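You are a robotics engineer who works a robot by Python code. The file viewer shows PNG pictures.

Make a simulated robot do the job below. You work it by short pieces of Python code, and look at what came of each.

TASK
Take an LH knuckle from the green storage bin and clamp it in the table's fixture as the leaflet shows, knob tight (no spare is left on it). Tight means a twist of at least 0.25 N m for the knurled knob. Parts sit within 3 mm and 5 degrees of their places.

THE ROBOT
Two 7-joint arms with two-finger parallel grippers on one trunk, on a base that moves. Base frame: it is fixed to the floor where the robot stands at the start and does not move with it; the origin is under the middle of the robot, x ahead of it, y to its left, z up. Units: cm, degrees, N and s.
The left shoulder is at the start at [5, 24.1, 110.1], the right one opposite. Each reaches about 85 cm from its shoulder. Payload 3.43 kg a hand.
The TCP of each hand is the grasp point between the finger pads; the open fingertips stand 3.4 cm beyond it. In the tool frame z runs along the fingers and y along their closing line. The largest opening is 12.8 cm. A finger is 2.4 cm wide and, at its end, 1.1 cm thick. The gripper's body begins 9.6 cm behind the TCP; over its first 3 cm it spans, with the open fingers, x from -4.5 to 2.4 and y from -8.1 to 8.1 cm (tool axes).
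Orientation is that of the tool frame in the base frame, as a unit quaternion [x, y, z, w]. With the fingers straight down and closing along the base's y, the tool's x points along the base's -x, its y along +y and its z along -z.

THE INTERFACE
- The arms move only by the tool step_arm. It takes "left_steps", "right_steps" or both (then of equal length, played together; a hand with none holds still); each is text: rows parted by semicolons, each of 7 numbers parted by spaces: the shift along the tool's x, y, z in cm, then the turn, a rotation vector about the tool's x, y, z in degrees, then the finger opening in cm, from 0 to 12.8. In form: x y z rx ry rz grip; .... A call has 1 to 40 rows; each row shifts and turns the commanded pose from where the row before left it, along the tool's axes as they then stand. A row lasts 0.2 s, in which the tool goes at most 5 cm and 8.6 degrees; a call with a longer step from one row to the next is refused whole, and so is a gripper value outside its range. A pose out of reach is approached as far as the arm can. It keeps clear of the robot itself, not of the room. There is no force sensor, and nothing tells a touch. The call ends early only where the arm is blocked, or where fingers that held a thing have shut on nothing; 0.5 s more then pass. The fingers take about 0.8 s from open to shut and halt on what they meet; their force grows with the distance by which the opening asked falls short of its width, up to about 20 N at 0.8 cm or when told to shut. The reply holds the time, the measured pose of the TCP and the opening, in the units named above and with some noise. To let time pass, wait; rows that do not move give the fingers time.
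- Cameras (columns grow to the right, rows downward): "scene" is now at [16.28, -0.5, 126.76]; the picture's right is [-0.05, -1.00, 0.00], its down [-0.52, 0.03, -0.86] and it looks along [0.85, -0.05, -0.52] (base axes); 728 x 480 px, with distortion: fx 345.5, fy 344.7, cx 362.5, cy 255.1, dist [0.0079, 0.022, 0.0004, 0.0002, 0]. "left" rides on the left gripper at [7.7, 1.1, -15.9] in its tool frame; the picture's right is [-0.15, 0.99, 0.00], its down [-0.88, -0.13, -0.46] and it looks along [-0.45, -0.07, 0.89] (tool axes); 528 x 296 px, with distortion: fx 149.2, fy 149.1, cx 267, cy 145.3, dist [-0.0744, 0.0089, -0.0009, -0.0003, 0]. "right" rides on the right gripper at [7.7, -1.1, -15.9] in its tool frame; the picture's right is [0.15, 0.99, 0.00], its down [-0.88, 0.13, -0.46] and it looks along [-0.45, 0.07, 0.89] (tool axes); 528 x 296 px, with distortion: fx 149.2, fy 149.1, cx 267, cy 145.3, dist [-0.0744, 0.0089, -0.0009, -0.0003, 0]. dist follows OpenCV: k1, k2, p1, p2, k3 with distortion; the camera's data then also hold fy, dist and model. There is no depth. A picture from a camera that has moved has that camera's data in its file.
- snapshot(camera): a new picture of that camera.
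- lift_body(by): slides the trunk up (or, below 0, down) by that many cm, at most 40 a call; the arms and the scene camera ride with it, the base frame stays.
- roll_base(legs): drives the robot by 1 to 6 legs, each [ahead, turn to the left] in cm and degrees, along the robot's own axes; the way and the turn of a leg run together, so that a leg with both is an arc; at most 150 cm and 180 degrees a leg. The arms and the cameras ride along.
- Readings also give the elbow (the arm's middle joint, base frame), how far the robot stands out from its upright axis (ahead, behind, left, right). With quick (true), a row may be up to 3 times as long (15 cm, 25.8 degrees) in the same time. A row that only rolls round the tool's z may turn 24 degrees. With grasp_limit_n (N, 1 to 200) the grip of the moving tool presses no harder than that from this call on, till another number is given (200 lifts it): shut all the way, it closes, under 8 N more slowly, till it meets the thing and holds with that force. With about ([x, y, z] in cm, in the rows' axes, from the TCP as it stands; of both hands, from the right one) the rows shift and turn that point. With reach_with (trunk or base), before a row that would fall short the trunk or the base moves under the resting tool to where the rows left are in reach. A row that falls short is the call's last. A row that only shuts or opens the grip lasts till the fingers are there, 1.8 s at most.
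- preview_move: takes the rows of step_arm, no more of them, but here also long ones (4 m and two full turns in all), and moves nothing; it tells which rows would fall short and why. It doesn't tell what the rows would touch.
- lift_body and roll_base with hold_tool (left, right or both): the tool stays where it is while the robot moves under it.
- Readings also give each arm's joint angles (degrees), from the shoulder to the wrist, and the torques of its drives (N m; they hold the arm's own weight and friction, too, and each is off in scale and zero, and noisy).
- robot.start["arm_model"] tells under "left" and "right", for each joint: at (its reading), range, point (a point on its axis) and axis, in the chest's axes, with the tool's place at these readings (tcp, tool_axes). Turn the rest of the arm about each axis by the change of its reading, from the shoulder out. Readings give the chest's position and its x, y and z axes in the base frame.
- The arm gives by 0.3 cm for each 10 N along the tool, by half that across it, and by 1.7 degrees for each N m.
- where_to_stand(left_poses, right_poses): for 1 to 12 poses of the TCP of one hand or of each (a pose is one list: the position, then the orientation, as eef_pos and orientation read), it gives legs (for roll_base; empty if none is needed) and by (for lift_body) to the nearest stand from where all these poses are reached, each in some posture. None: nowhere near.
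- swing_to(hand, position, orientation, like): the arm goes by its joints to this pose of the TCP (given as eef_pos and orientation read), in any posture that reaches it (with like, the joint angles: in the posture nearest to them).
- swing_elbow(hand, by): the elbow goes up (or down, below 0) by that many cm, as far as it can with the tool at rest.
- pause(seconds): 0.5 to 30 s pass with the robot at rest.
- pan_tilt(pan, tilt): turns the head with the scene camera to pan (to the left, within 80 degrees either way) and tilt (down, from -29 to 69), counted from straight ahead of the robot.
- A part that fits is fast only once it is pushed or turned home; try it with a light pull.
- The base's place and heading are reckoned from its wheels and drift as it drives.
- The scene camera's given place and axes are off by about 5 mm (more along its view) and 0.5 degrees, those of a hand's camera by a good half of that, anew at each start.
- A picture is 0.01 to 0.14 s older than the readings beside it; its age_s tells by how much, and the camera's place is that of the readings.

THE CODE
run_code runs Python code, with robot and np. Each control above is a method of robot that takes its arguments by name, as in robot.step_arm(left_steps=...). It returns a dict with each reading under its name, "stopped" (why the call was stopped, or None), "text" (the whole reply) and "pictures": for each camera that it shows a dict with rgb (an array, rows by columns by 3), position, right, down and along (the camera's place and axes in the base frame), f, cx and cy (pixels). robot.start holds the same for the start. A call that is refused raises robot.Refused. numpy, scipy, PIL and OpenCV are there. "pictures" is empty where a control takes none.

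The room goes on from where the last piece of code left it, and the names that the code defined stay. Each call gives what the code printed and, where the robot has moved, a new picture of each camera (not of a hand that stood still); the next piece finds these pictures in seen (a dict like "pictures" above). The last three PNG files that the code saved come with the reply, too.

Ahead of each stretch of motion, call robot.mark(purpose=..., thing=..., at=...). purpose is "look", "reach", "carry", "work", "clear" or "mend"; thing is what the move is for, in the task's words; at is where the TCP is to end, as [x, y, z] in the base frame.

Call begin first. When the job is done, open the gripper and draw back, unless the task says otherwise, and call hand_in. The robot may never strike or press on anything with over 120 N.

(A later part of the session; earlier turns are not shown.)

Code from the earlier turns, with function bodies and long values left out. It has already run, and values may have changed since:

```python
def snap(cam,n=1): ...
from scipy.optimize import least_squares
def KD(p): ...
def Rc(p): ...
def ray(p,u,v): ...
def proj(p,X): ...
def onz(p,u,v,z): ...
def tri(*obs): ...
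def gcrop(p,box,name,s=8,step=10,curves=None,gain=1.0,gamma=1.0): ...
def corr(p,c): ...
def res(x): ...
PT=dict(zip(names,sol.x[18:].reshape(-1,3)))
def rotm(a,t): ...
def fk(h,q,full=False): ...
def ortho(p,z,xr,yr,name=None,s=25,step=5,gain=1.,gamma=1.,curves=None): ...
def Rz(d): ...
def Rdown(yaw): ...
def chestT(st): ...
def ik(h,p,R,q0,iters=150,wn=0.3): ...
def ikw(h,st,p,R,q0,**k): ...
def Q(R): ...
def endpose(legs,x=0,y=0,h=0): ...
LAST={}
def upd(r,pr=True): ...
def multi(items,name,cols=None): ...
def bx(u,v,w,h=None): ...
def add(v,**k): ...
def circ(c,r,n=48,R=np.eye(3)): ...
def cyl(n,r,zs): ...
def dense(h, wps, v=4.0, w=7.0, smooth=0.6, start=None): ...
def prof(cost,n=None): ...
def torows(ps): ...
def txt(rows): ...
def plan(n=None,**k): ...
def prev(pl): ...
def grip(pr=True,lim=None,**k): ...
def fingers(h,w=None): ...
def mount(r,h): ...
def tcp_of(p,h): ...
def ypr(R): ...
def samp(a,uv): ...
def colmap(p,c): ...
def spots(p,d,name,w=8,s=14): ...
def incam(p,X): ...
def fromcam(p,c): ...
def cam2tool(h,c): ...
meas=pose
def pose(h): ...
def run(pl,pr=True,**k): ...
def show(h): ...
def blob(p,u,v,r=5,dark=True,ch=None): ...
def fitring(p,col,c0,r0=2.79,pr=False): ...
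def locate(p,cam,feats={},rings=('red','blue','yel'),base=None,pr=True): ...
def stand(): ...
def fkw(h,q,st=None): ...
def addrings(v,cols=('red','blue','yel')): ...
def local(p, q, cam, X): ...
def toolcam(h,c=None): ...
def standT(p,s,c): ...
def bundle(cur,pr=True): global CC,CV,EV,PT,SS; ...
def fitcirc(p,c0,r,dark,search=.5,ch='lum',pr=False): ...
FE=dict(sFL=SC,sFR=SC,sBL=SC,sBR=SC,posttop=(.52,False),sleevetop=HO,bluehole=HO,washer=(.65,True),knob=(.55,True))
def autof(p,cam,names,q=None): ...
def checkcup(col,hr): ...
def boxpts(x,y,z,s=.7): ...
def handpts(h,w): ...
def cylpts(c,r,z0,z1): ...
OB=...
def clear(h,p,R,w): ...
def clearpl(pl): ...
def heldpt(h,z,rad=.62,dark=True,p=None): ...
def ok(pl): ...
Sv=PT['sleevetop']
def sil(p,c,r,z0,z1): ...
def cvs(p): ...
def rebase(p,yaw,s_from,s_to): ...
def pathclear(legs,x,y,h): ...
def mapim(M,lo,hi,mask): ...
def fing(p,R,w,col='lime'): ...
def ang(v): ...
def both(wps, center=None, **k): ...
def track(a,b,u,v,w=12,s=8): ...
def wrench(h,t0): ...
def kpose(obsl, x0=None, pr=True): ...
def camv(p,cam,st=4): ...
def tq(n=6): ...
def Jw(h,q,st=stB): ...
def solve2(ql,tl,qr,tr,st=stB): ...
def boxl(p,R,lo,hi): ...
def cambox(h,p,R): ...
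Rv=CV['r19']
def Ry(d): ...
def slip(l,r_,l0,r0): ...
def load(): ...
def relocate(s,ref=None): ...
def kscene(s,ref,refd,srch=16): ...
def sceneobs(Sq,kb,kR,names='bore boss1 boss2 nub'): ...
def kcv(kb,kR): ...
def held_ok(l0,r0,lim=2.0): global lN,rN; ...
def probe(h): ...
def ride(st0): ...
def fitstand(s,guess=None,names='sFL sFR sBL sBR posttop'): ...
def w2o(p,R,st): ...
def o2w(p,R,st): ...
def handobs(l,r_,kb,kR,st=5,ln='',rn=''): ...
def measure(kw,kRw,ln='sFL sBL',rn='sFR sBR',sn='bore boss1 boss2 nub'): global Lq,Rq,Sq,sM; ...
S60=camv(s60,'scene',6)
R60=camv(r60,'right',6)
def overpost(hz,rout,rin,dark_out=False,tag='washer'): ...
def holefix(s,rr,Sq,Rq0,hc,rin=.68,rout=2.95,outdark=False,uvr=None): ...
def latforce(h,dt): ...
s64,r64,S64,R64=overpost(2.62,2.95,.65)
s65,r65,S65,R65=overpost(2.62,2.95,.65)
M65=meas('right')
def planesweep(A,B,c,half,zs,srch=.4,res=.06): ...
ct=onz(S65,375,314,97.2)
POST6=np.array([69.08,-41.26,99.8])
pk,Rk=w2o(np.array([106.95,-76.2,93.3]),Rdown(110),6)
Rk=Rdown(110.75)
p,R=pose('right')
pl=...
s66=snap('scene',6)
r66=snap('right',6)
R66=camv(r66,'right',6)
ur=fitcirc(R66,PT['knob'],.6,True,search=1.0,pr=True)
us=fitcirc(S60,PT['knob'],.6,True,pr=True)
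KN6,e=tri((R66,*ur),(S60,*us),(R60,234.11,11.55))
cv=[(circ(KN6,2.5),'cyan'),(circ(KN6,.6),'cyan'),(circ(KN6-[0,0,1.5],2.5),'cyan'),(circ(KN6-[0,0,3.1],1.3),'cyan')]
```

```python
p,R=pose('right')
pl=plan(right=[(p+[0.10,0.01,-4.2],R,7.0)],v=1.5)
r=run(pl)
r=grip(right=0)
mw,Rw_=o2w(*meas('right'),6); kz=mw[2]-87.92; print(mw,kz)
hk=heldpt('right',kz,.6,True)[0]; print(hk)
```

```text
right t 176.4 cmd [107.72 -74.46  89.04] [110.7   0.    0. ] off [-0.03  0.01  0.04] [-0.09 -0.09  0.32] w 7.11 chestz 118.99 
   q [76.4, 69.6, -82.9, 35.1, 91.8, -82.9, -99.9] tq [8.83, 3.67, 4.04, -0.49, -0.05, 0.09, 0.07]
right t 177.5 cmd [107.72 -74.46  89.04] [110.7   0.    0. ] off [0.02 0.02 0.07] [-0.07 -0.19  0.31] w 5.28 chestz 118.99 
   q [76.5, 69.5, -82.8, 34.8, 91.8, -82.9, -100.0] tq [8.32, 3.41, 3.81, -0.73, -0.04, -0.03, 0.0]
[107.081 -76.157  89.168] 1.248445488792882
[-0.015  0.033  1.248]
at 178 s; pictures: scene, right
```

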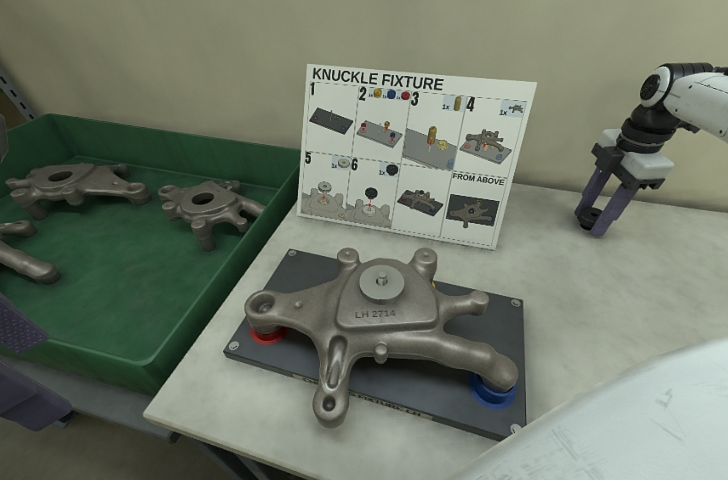

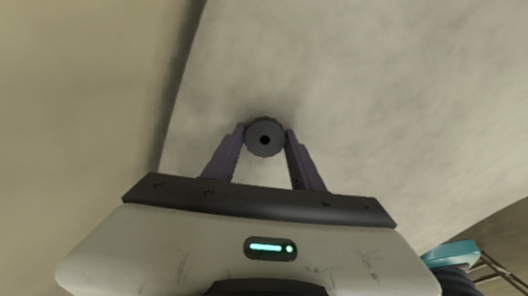

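```python
OB.pop('sleeve',None); OB.pop('knob',None)
RP=Rdown(230); tw=POST6+[0,0,0.8+3.15]-RP@hk
pP,RPo=w2o(tw,RP,6); pP=pP+[0.10,0.05,0]
robot.mark(purpose="carry",thing="knurled knob",at=(pP-[0,0,1.2]).round(1).tolist())
p,R=pose('right')
pl=plan(right=[(p+[-0.3,0,3],R,0,2.0),(p+[-10,2,12],Rdown(130),0),(pP+[8,-13,1.5],Rdown(195),0),(pP+[1,-2,1.5],RPo,0),(pP,RPo,0,1.2)],w=8)
clearpl(pl); assert ok(pl)
r=run(pl)
def knobview(name='a.png',box=(345,225,420,315)):
    global Sv,Rv
    s,rr,Sv,Rv=overpost(0,0,0)
    mw,Rw_=o2w(*meas('right'),6); hc=mw+Rw_@hk
    us=fitcirc(Sv,hc,.6,True,search=.8); ur=fitcirc(Rv,hc,.6,True,search=.8)
    X=None
    print('arm',hc-POST6,'tilt',Rw_[:2,2]*57.3)
    if ur: print('tool',onz(dict(toolcam('right'),rgb=rr['rgb']),*ur,hk[2]))
    if us and ur:
        X,e=tri((Sv,*us),(Rv,*ur)); print('tri',X-POST6,e,'scene on z',onz(Sv,*us,hc[2])-POST6,np.round(us,2))
    c=hc if X is None else X
    cv=[(circ(POST6,.6),'cyan'),circ(c,2.55),circ(c-[0,0,1.5],2.6),circ(c-[0,0,3.15],1.35)]
    multi([(Sv,box,8,dict(gain=1.8,curves=cv,step=0)),(Sv,box,8,dict(gain=1.8,step=0)),(Rv,(228,100,303,175),8,dict(gain=1.6,curves=cv,step=0)),(Rv,(228,100,303,175),8,dict(gain=1.6,step=0))],name,2)
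    return hc,X
hc,X=knobview()
```

```text
right {'leaf': (7.7, 4), 'post': (2.2, 21)}
rows [22] every row is in reach
right t 182.4 cmd [ 69.41 -39.92 104.94] [-129.2   -0.2   -0. ] off [-0.11 -0.05 -0.09] [ 0.08 -0.17  0.08] w 5.28 chestz 118.97 
   q [94.0, 48.7, -76.1, 116.7, 100.2, -104.0, -115.3] tq [10.24, -0.07, 6.14, -1.0, -0.14, 0.05, 0.04]
['sFL', 'sBL', 'sBR']
scene corr [-0.012 -0.031 -0.013 -0.017  0.004 -0.035] res [[-0.0, -0.1], [-0.1, 0.1], [0.1, -0.0]]
arm [-0.009  0.004  3.858] tilt [0.167 0.077]
tool [-0.012  0.03   1.248]
tri [-0.006  0.111  4.118] [[0.1, -0.0], [-0.1, -0.1]] scene on z [0.237 0.181 3.858] [381.77 251.08]
at 182 s; pictures: scene, right, a.png
```

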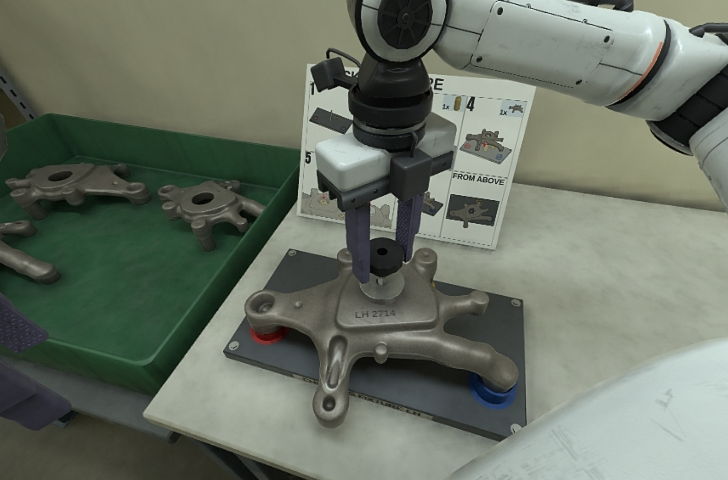

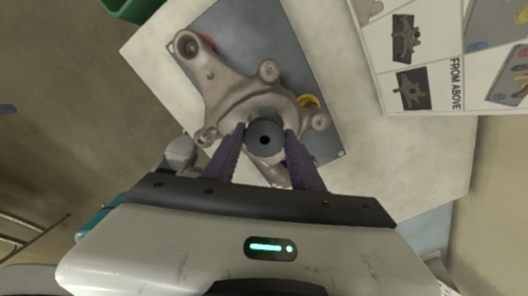

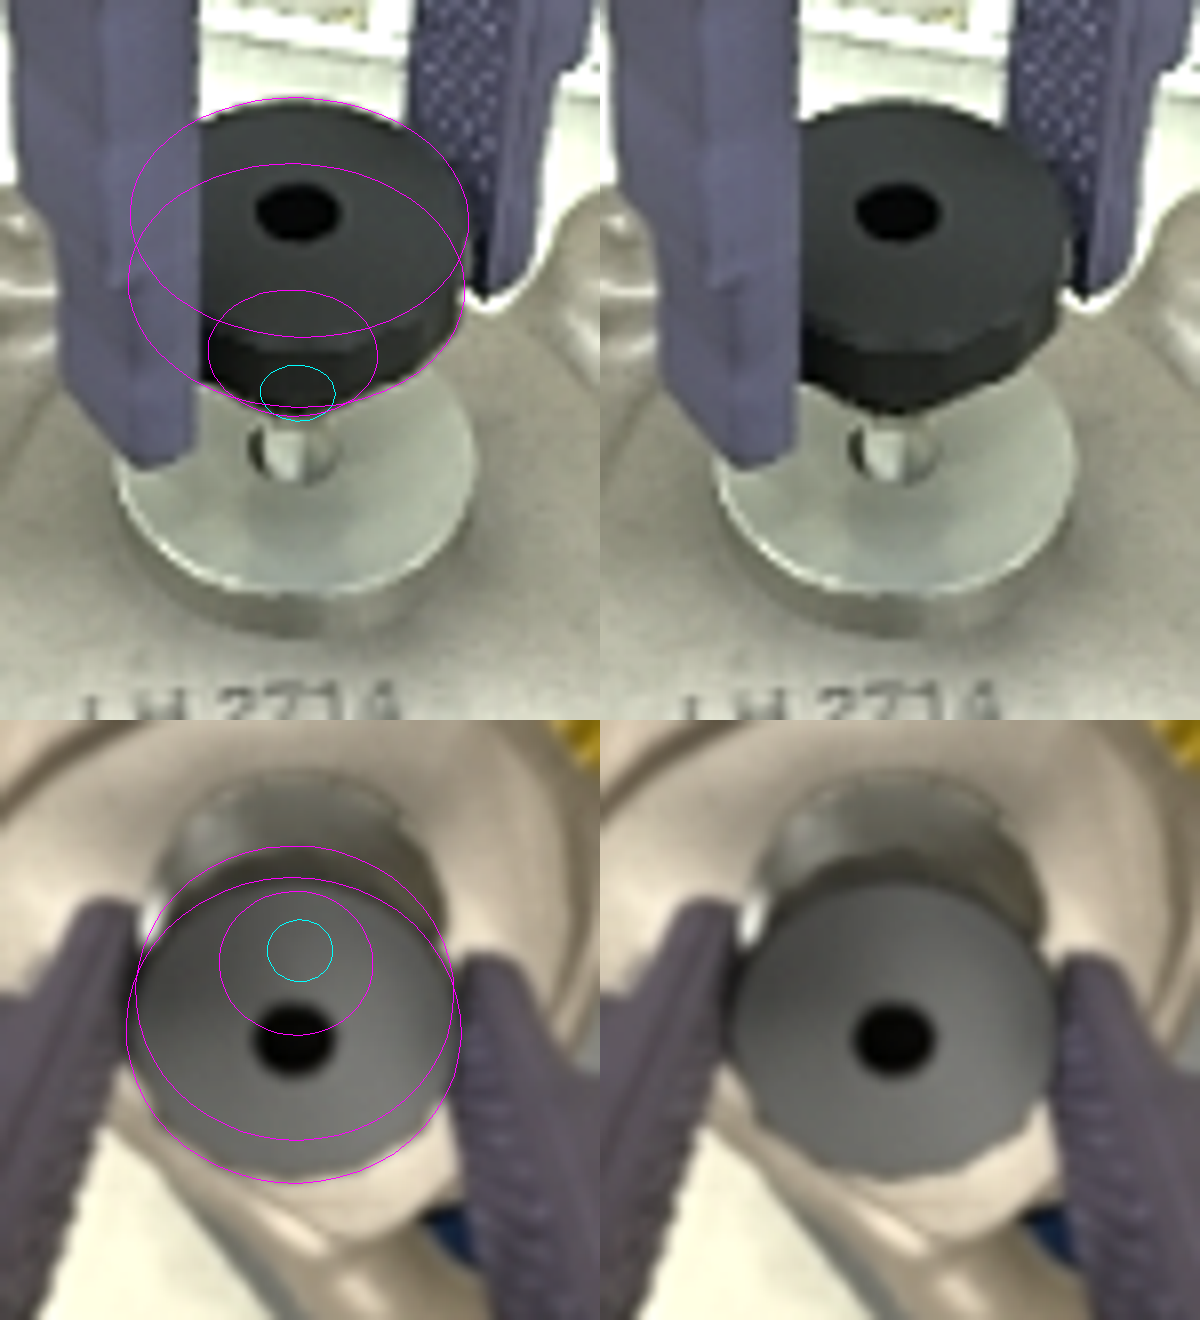

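```python
p,R=pose('right'); TQ0=np.array(LAST['right_joint torques'])
pl=plan(right=[(p+[0.01,-0.07,-0.5],R,0),(p+[0.01,-0.07,-1.5],R,0)],v=0.45)
r=run(pl)
hc,X=knobview()
```

```text
right t 183.8 cmd [ 69.42 -39.99 103.44] [-129.2   -0.2   -0. ] off [-0.18 -0.24 -0.13] [-0.12  0.09  0.22] w 5.31 chestz 118.96 
   q [92.1, 49.3, -76.9, 117.7, 98.6, -102.5, -115.4] tq [10.53, -0.19, 6.21, -2.29, -0.79, -0.17, 0.0]
['sFL', 'sBL', 'sBR']
scene corr [-0.007 -0.022 -0.011 -0.022 -0.001 -0.022] res [[0.0, -0.1], [-0.1, 0.1], [0.1, -0.0]]
arm [-0.068 -0.262  2.324] tilt [-0.094 -0.117]
tool [-0.031  0.03   1.248]
tri [-0.136 -0.139  2.55 ] [[0.5, -0.2], [-0.5, -0.3]] scene on z [ 0.027 -0.036  2.324] [382.53 261.  ]
at 184 s; pictures: scene, right, a.png
```

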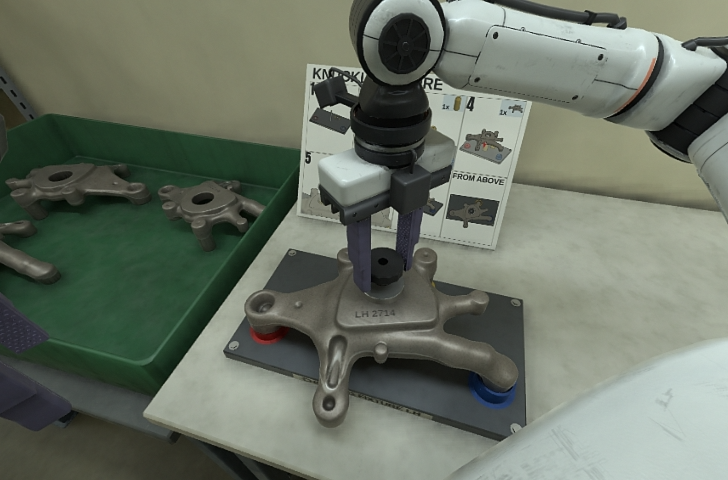

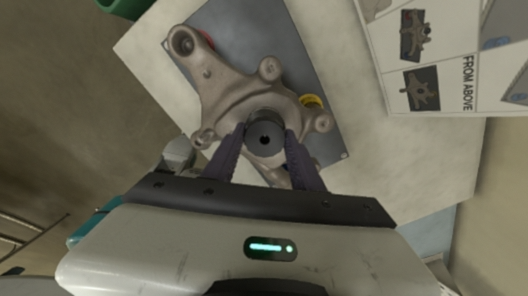

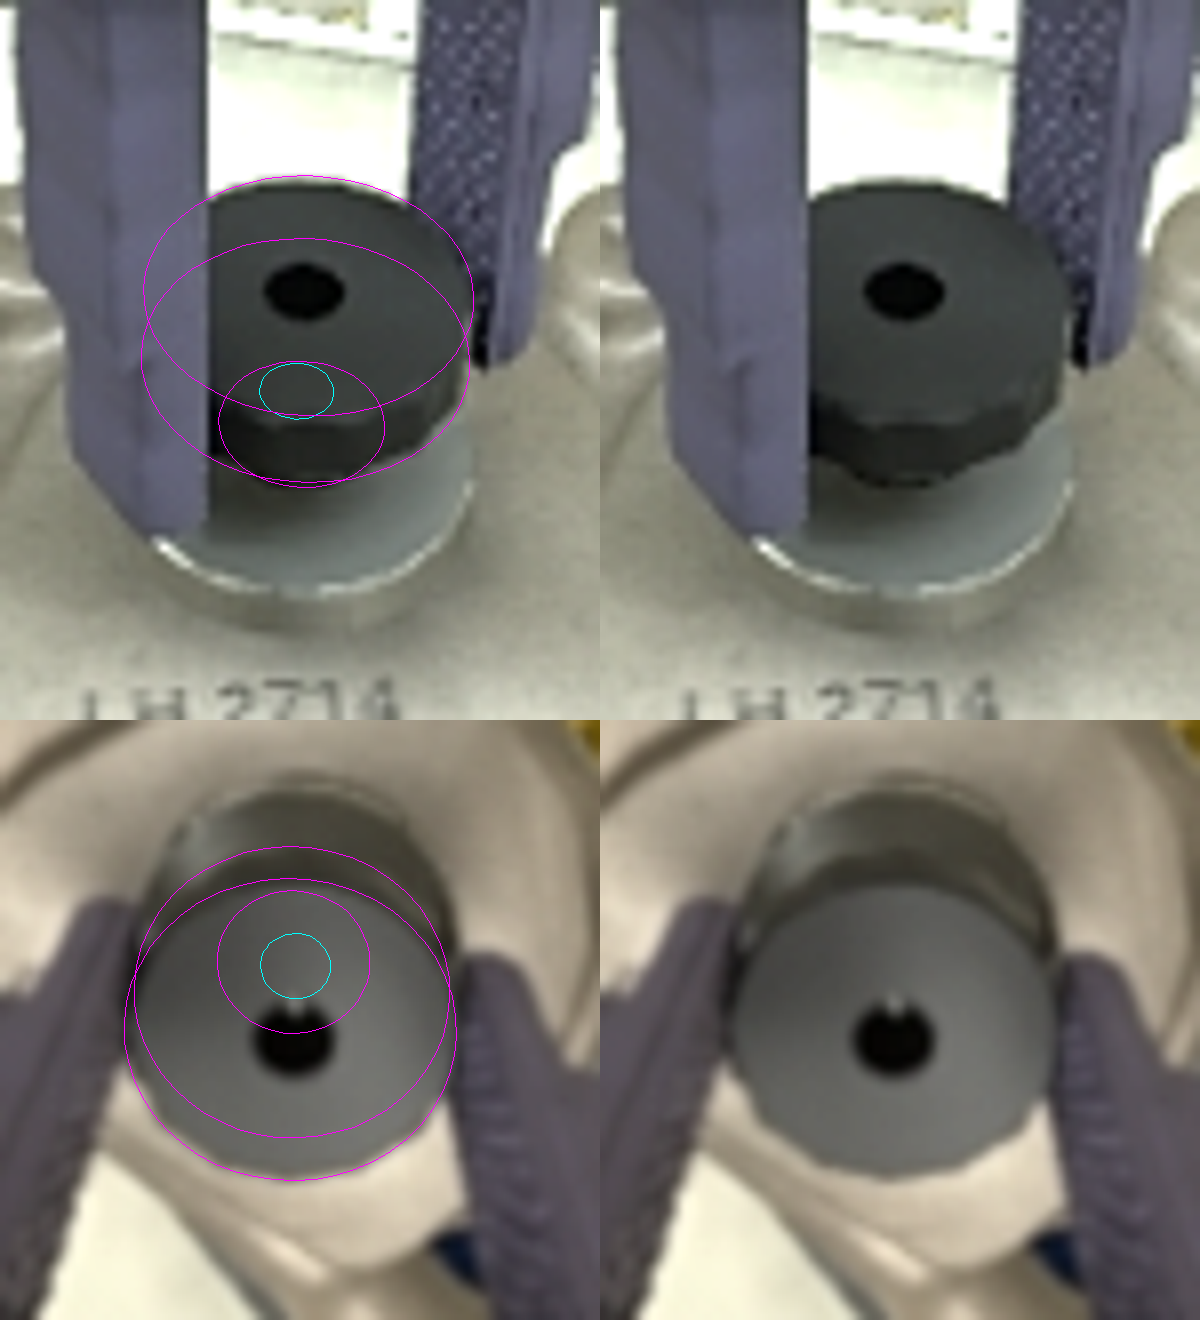

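```python
p,R=pose('right')
pl=plan(right=[(p+[0.08,0.12,-0.5],R,0)],v=0.3)
r=run(pl)
hc,X=knobview()
```

```text
right t 184.7 cmd [ 69.5  -39.87 102.94] [-129.2   -0.2   -0. ] off [-0.25 -0.36  0.38] [-0.13  0.09  0.23] w 5.31 chestz 119.0 
   q [92.0, 49.2, -76.8, 117.5, 98.5, -102.6, -115.6] tq [7.32, 0.24, 3.71, -2.11, -1.81, 0.87, 0.01]
['sFL', 'sBL', 'sBR']
scene corr [-0.011 -0.028 -0.013 -0.016 -0.004 -0.035] res [[0.0, -0.1], [-0.1, 0.1], [0.1, -0.0]]
arm [-0.065 -0.26   2.325] tilt [-0.086 -0.128]
tool [-0.029  0.034  1.248]
tri [-0.13  -0.121  2.558] [[0.6, -0.2], [-0.6, -0.4]] scene on z [ 0.031 -0.004  2.325] [382.02 260.88]
at 185 s; pictures: scene, a.png
```

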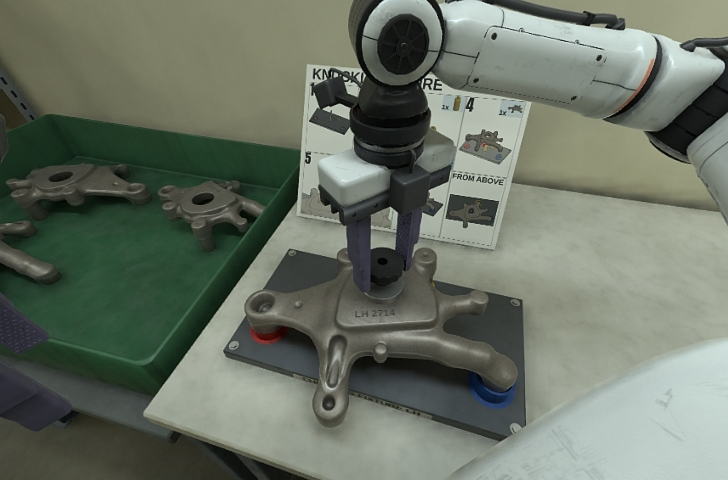

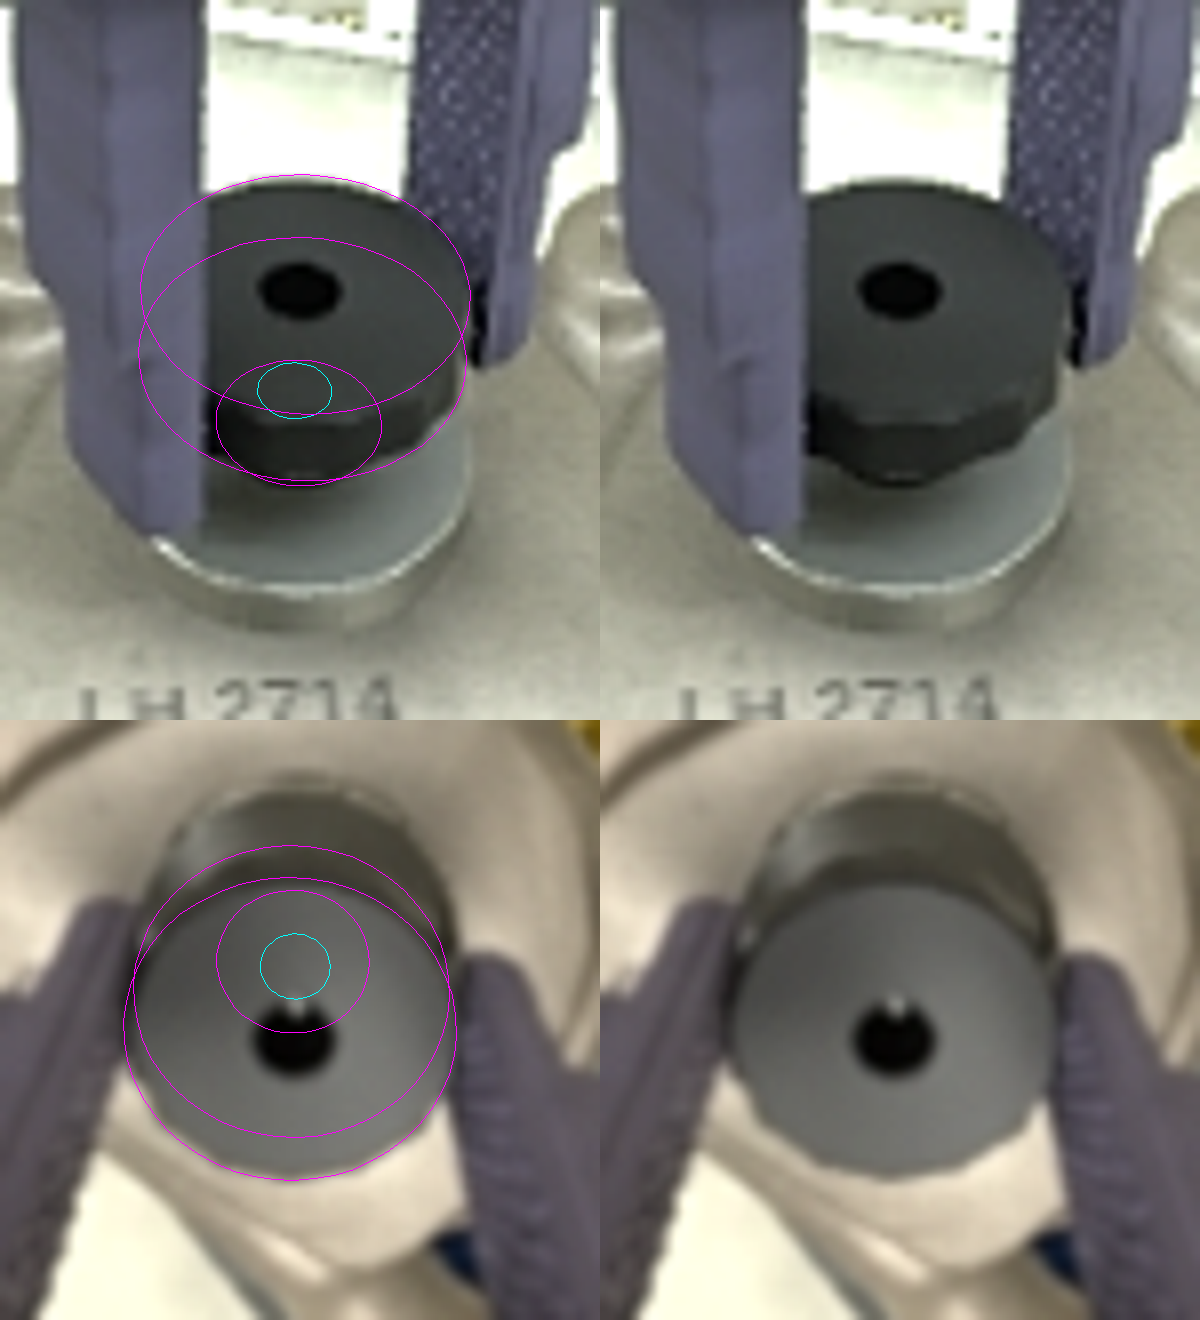

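```python
p,R=pose('right')
robot.mark(purpose="work",thing="knurled knob",at=[69.3,-40.2,102.4])
def rollrows(total,g,vmax=22,dz=0):
    n=int(np.ceil(abs(total)/vmax+2)) if abs(total)>2*vmax else max(2,int(np.ceil(abs(total)/vmax*2)))
    i=np.arange(n); w=np.minimum(1,np.minimum(i+1,n-i)/3); w=w/w.sum()*total
    return [np.r_[0,0,0,0,0,a,g] for a in w]
z_start=np.mean([meas('right')[0] for i in range(3)],0); print(z_start, LAST["right joints allow a turn about the tool's z of"])
rows=[np.r_[R.T@np.array([-0.14,-0.30,0.12]),0,0,4,0]]+rollrows(272,0,20)
print(np.round(rows,1)[:,5])
assert ok({'right':rows})
r=run({'right':rows})
z1=np.mean([meas('right')[0] for i in range(3)],0); print(z1-z_start, LAST["right joints allow a turn about the tool's z of"])
hc,X=knobview()
```

```text
[ 69.249 -40.23  103.312] [290.0, -50.0]
[ 4.   6.5 13.  19.4 19.4 19.4 19.4 19.4 19.4 19.4 19.4 19.4 19.4 19.4 19.4 13.   6.5]
rows [17] every row is in reach
right t 188.5 cmd [ 69.36 -40.17 103.06] [-45.2  -0.   -0.2] off [-0.08  0.02  0.15] [ 0.11 -0.27  0.32] w 5.28 chestz 118.78 
   q [102.7, 50.4, -89.3, 117.9, 102.0, -95.5, 159.1] tq [8.71, -0.7, 4.66, -0.82, 0.46, -0.32, 0.07]
[ 0.03   0.087 -0.107] [10.0, -330.0]
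['sFL', 'sBL', 'sBR']
scene corr [-0.016 -0.036 -0.001 -0.029  0.006 -0.042] res [[-0.0, -0.1], [-0.0, 0.1], [0.0, -0.0]]
arm [-0.007 -0.123  2.218] tilt [0.27  0.108]
tool [-0.029  0.042  1.248]
tri [-0.122 -0.044  2.395] [[0.1, -0.1], [0.0, -0.1]] scene on z [ 0.028 -0.     2.218] [382.57 261.09]
at 188 s; pictures: scene, right, a.png
```

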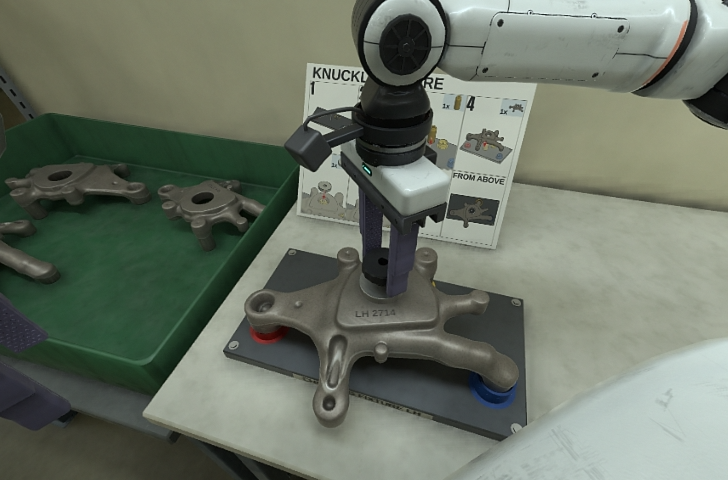

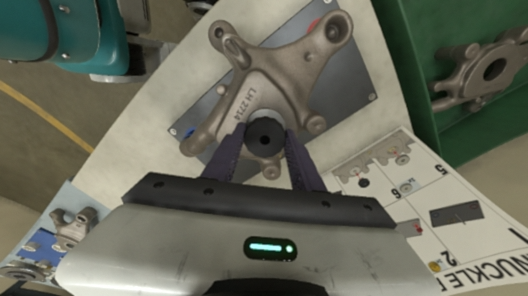

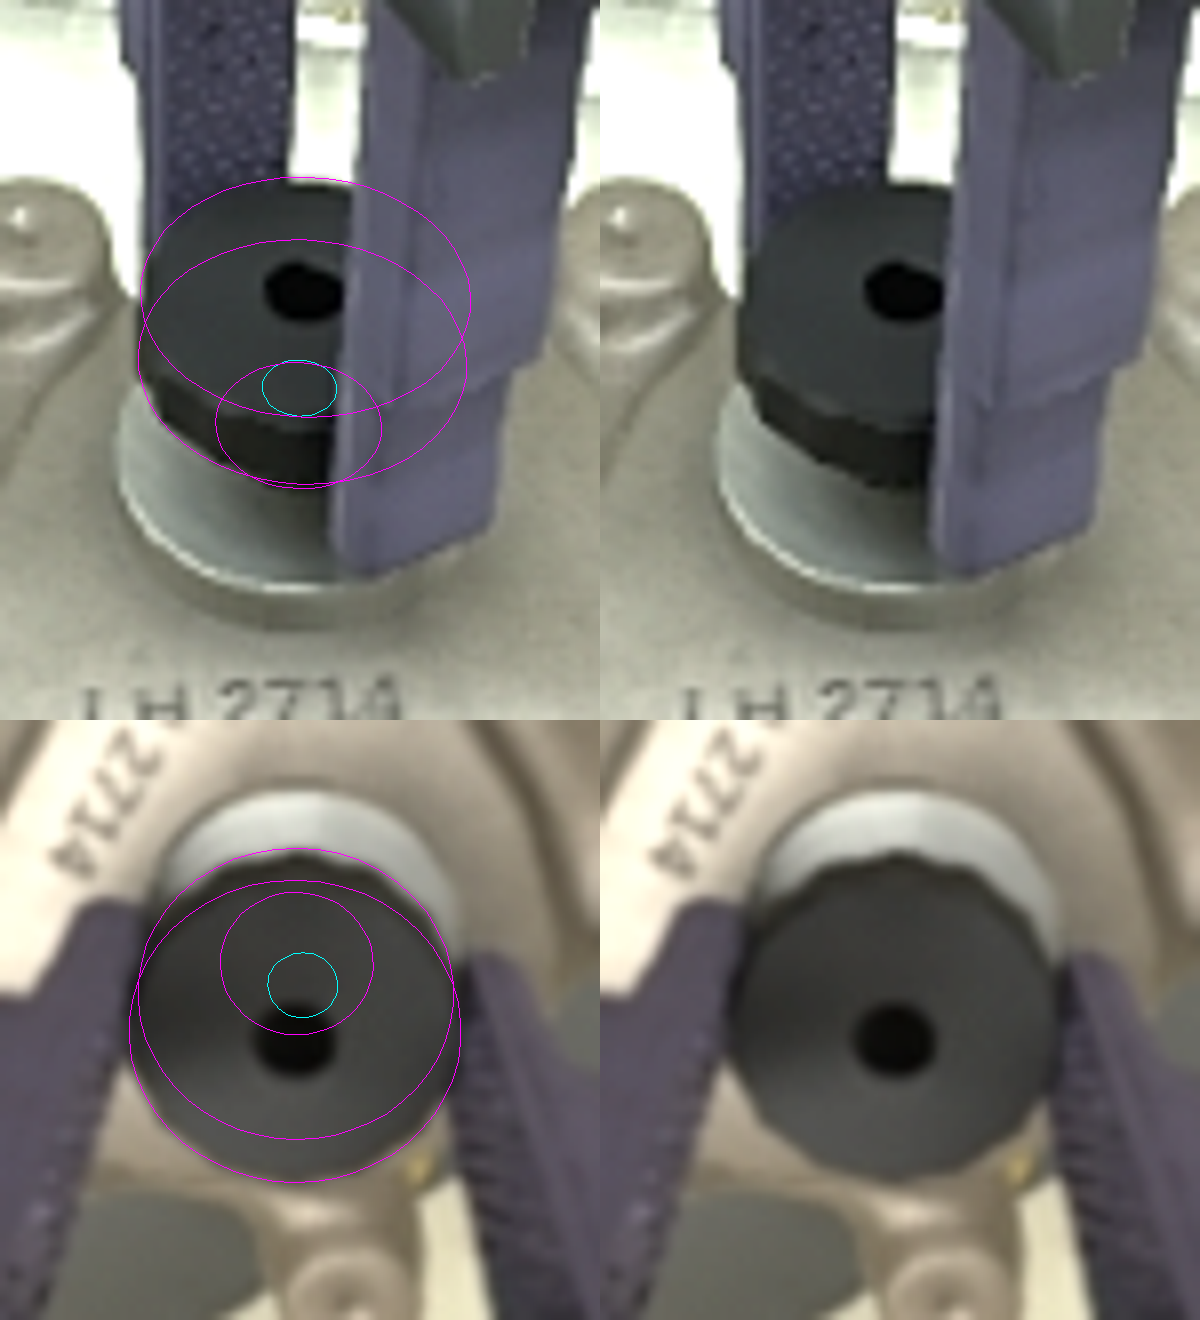

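```python
def roll(total,g,dz=0.,vmax=23.5):
    sg=np.sign(total); T=abs(total)
    if T<=16: a=[T/2,T/2]
    elif T<=48: a=[min(8,T/4)]; a=a+[(T-2*a[0])/2]*2+a
    else:
        m=int(np.ceil((T-48)/vmax)); mid=(T-48)/m
        a=[8,16]+[mid]*m+[16,8] if mid>=16 else [8]+[(T-16)/(m+2)]*(m+2)+[8]
    rows=[np.r_[0,0,0,0,0,sg*x,g] for x in a]; rows[0][2]=dz*.65; rows[-1][2]=dz*.35
    return rows
G_=lambda g:[np.r_[np.zeros(6),g]]
ZL=[z_start[2],z1[2]]
def cycle(T=322,fw=None,dz=.15):
    rows=G_(6.9)+roll(-T,6.9)+G_(0)+roll(T if fw is None else fw,0,dz)
    assert ok({'right':rows})
    r=run({'right':rows}); z=meas('right')[0]; ZL.append(z[2]); print(z,np.round(ZL,2),LAST["right joints allow a turn about the tool's z of"])
    return r
r=cycle()
hc,X=knobview()
```

```text
rows [34] every row is in reach
right t 197.3 cmd [ 69.36 -40.17 103.06] [-45.2  -0.   -0.2] off [ 0.02 -0.1  -0.25] [-0.09 -0.38 -0.25] w 5.2 chestz 118.87 
   q [102.5, 50.4, -89.7, 118.1, 101.7, -95.3, 159.7] tq [11.52, -1.19, 6.71, -0.65, 0.79, -0.79, 0.09]
[ 69.382 -40.27  102.807] [103.31 103.21 102.81] [10.0, -330.0]
['sFL', 'sBL', 'sBR']
scene corr [-0.007 -0.03  -0.012 -0.009  0.012 -0.042] res [[-0.0, -0.1], [-0.0, 0.1], [0.0, -0.0]]
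arm [ 0.097 -0.255  1.82 ] tilt [ 0.381 -0.094]
tool [-0.088  0.064  1.248]
tri [-0.131 -0.111  2.294] [[0.4, -0.3], [0.1, -0.5]] scene on z [0.245 0.019 1.82 ] [382.78 261.92]
at 197 s; pictures: scene, right, a.png
```

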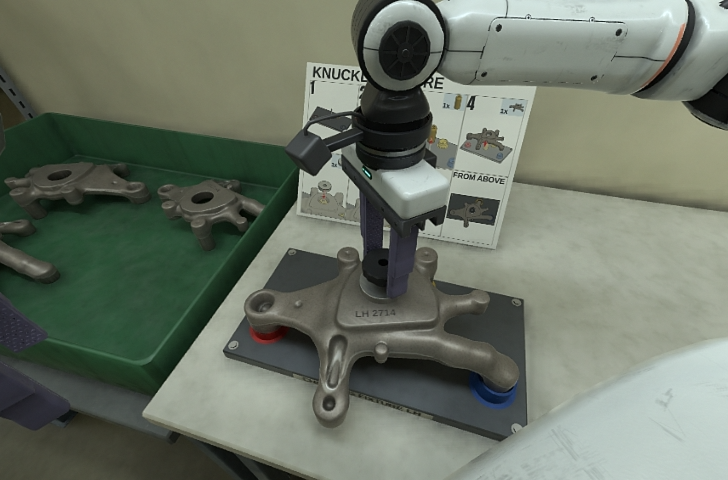

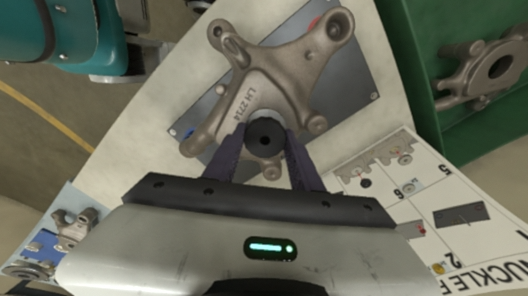

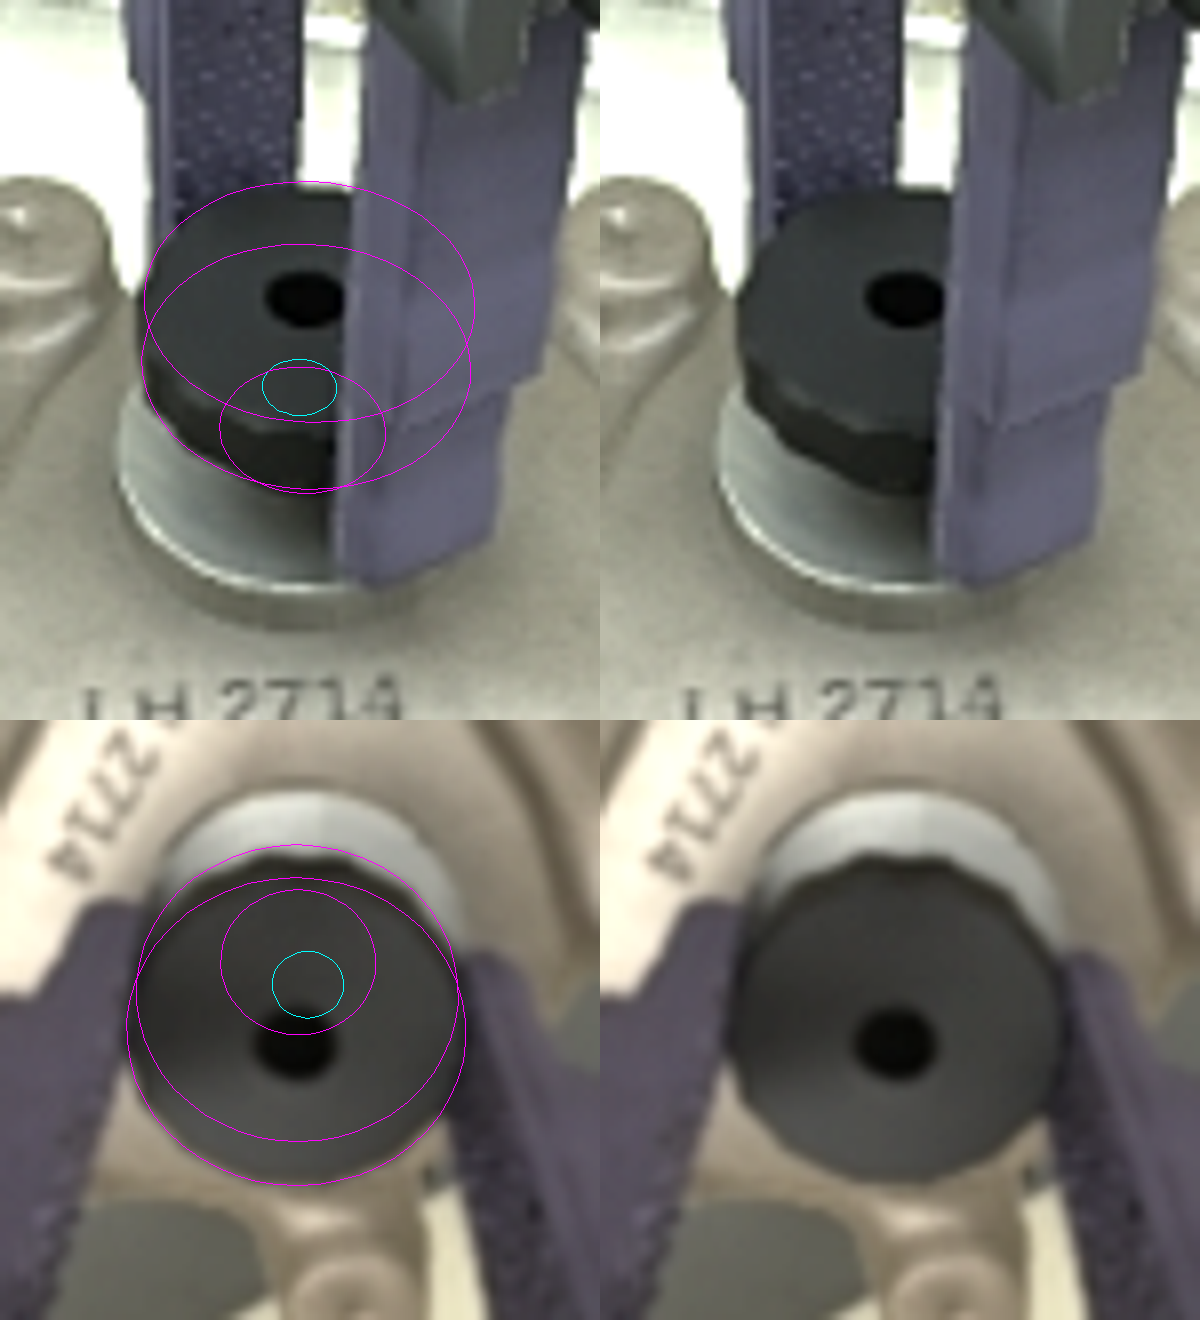

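```python
_roll=roll
def roll(total,g,dz=0.,vmax=23.5):
    rows=[np.array(x,float) for x in _roll(float(total),float(g),0.,vmax)]; rows[0][2]=dz*.65; rows[-1][2]=dz*.35; return rows
AX=POST6+[-0.13,-0.08,0]
def knobz():
    s=snap('scene',6); Sq=locate(s,'scene',{n:fitcirc(dict(S60,rgb=s['rgb']),PT[n],*FE[n])+(.25,) for n in ('sFL','sBL','sBR')},rings=(),base=camv(s,'scene',6),pr=False)
    us=fitcirc(Sq,AX+[0,0,2.0],.6,True,search=.8)
    so=least_squares(lambda z:proj(Sq,AX+[0,0,z[0]])[0]-us,[2.]); return round(so.x[0],3)
KZ=[knobz()]; print(KZ)
def cycle(T=322,fw=None,dz=.155,dzb=0.):
    rows=G_(6.9)+roll(-T,6.9,dzb)+G_(0)+roll(T if fw is None else fw,0,dz)
    assert ok({'right':rows})
    r=run({'right':rows}); KZ.append(knobz()); print(KZ,LAST["right joints allow a turn about the tool's z of"])
    return r
for i in range(2):
    r=cycle(dzb=0.05 if i==0 else 0.)
    if r['stopped'] or abs(LAST['right_joint torques'][6])>0.2: break
hc,X=knobview()
```

```text
[np.float64(2.231)]
rows [34] every row is in reach
right t 205.7 cmd [ 69.36 -40.17 102.85] [-45.2  -0.   -0.2] off [ 0.04 -0.07 -0.03] [ 0.2  -0.31 -0.07] w 5.28 chestz 119.0 
   q [101.1, 50.6, -88.5, 118.3, 100.8, -95.6, 159.7] tq [8.8, -1.18, 5.42, -0.59, 0.8, 0.28, -0.06]
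[np.float64(2.231), np.float64(2.083)] [10.0, -330.0]
rows [34] every row is in reach
right t 213.9 cmd [ 69.36 -40.17 102.7 ] [-45.2  -0.   -0.2] off [-0.01 -0.08 -0.11] [ 0.09 -0.32 -0.06] w 5.32 chestz 119.02 
   q [100.7, 50.6, -88.4, 118.4, 100.5, -95.6, 159.7] tq [9.91, -1.23, 5.93, -0.09, 0.61, 0.24, 0.09]
[np.float64(2.231), np.float64(2.083), np.float64(1.907)] [10.0, -330.0]
['sFL', 'sBL', 'sBR']
scene corr [-0.011 -0.031 -0.023 -0.023  0.011 -0.045] res [[-0.0, -0.1], [-0.1, 0.1], [0.1, -0.0]]
arm [ 0.072 -0.229  1.595] tilt [0.32  0.091]
tool [0.045 0.037 1.248]
tri [-0.056 -0.088  1.838] [[0.1, -0.0], [0.0, -0.1]] scene on z [ 0.147 -0.03   1.595] [382.49 265.21]
at 214 s; pictures: scene, a.png
```

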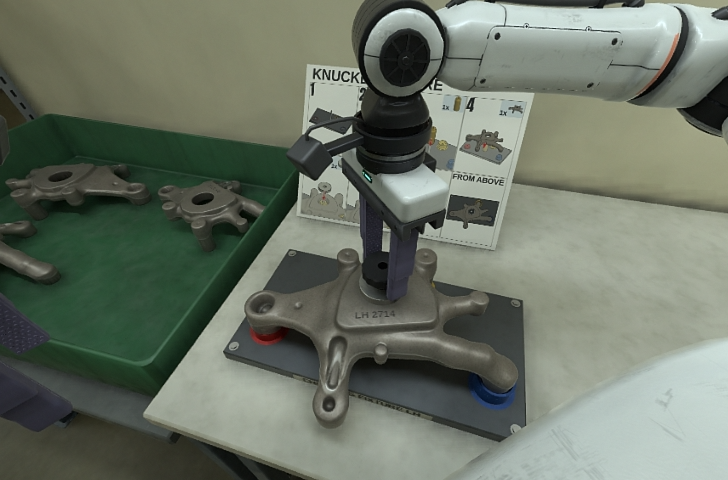

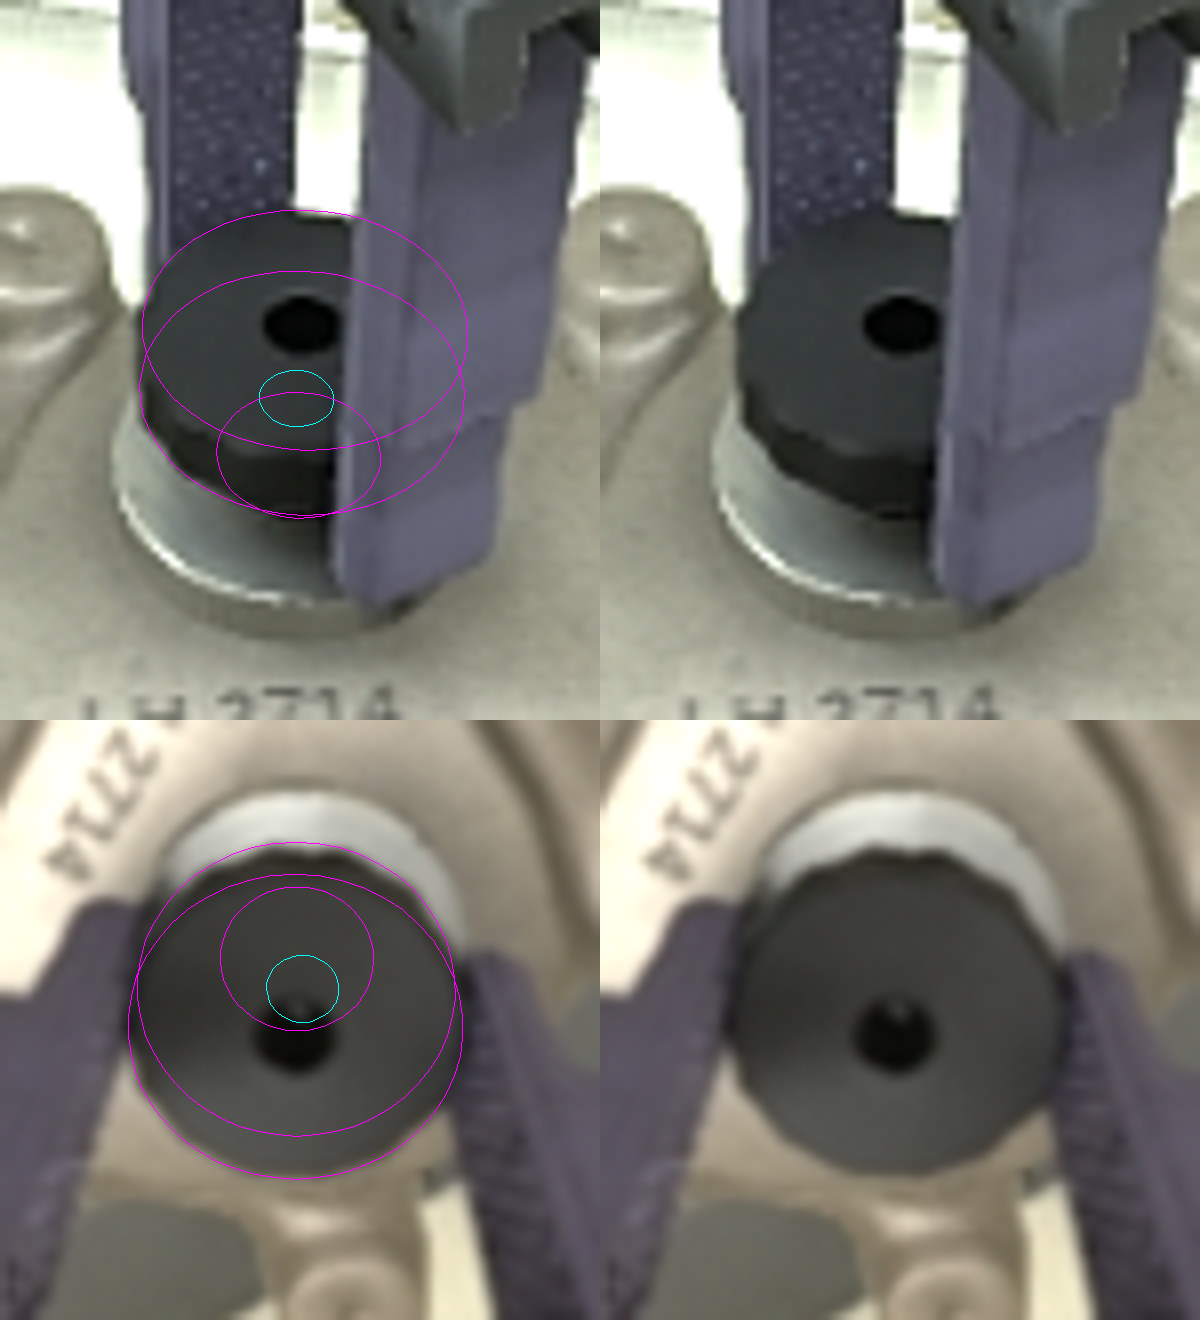

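```python
def t7(): return LAST['right_joint torques'][6]
r=cycle(fw=162,dz=.08)
if not r['stopped'] and t7()<0.2:
    r=run({'right':roll(160,0,.075)}); KZ.append(knobz()); print(KZ)
print([robot.snapshot(camera='right').get('right_joint torques') for i in range(3)])
hc,X=knobview()
```

```text
rows [27] every row is in reach
right t 220.8 cmd [ 69.36 -40.17 102.62] [114.8   0.1   0.2] off [-0.28  0.36 -0.01] [0.5  0.08 0.08] w 5.27 chestz 118.92 
   q [95.7, 50.2, -82.5, 118.2, 99.0, -98.2, 0.2] tq [9.84, 2.44, 4.51, -0.93, 0.36, -2.69, -0.02]
Traceback (most recent call last):
  File "code112", line 2, in <module>
    r=cycle(fw=162,dz=.08)
  File "code111", line 13, in cycle
    r=run({'right':rows}); KZ.append(knobz()); print(KZ,LAST["right joints allow a turn about the tool's z of"])
                                     ~~~~~^^
  File "code111", line 8, in knobz
    so=least_squares(lambda z:proj(Sq,AX+[0,0,z[0]])[0]-us,[2.]); return round(so.x[0],3)
  File "code111", line 8, in <lambda>
    so=least_squares(lambda z:proj(Sq,AX+[0,0,z[0]])[0]-us,[2.]); return round(so.x[0],3)
                              ~~~~~~~~~~~~~~~~~~~~~~~~~^~~
TypeError: unsupported operand type(s) for -: 'float' and 'NoneType'
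at 221 s; pictures: scene, right
```

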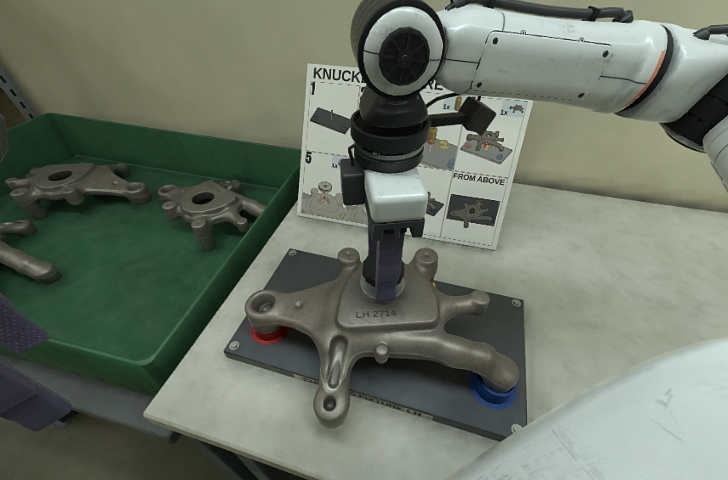

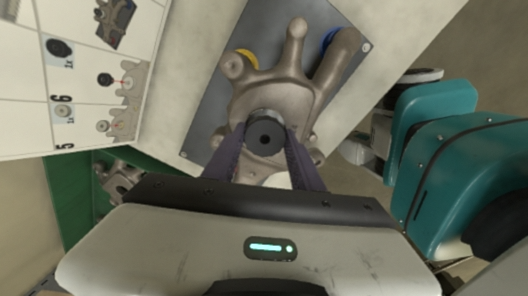

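```python
_knobz=knobz
def knobz():
    try: return _knobz()
    except Exception: return None
p,R=pose('right'); rows=roll(160,0,.075); rows[0][:3]+=R.T@np.array([-0.10,0.16,0])
r=run({'right':rows}); KZ.append(knobz()); print(KZ)
print([robot.snapshot(camera='right').get('right_joint torques') for i in range(3)])
hc,X=knobview()
```

```text
right t 223.5 cmd [ 69.26 -40.01 102.54] [-45.2  -0.   -0.2] off [-0.11 -0.03 -0.06] [ 0.01 -0.43  0.43] w 5.3 chestz 119.11 
   q [101.4, 50.1, -89.5, 118.3, 100.7, -94.9, 159.5] tq [9.77, -0.58, 5.61, -0.81, 0.44, -0.38, 0.61]
[np.float64(2.231), np.float64(2.083), np.float64(1.907), np.float64(1.799)]
[None, None, None]
['sFL', 'sBL', 'sBR']
scene corr [-0.015 -0.025 -0.01  -0.012  0.001 -0.029] res [[-0.0, -0.0], [0.0, 0.1], [0.0, -0.0]]
arm [-0.132 -0.015  1.494] tilt [0.432 0.002]
tool [-0.299  0.037  1.248]
tri [-0.201 -0.026  1.895] [[0.2, -0.2], [0.0, -0.3]] scene on z [0.122 0.074 1.494] [381.89 265.58]
at 224 s; pictures: scene, right, a.png
```

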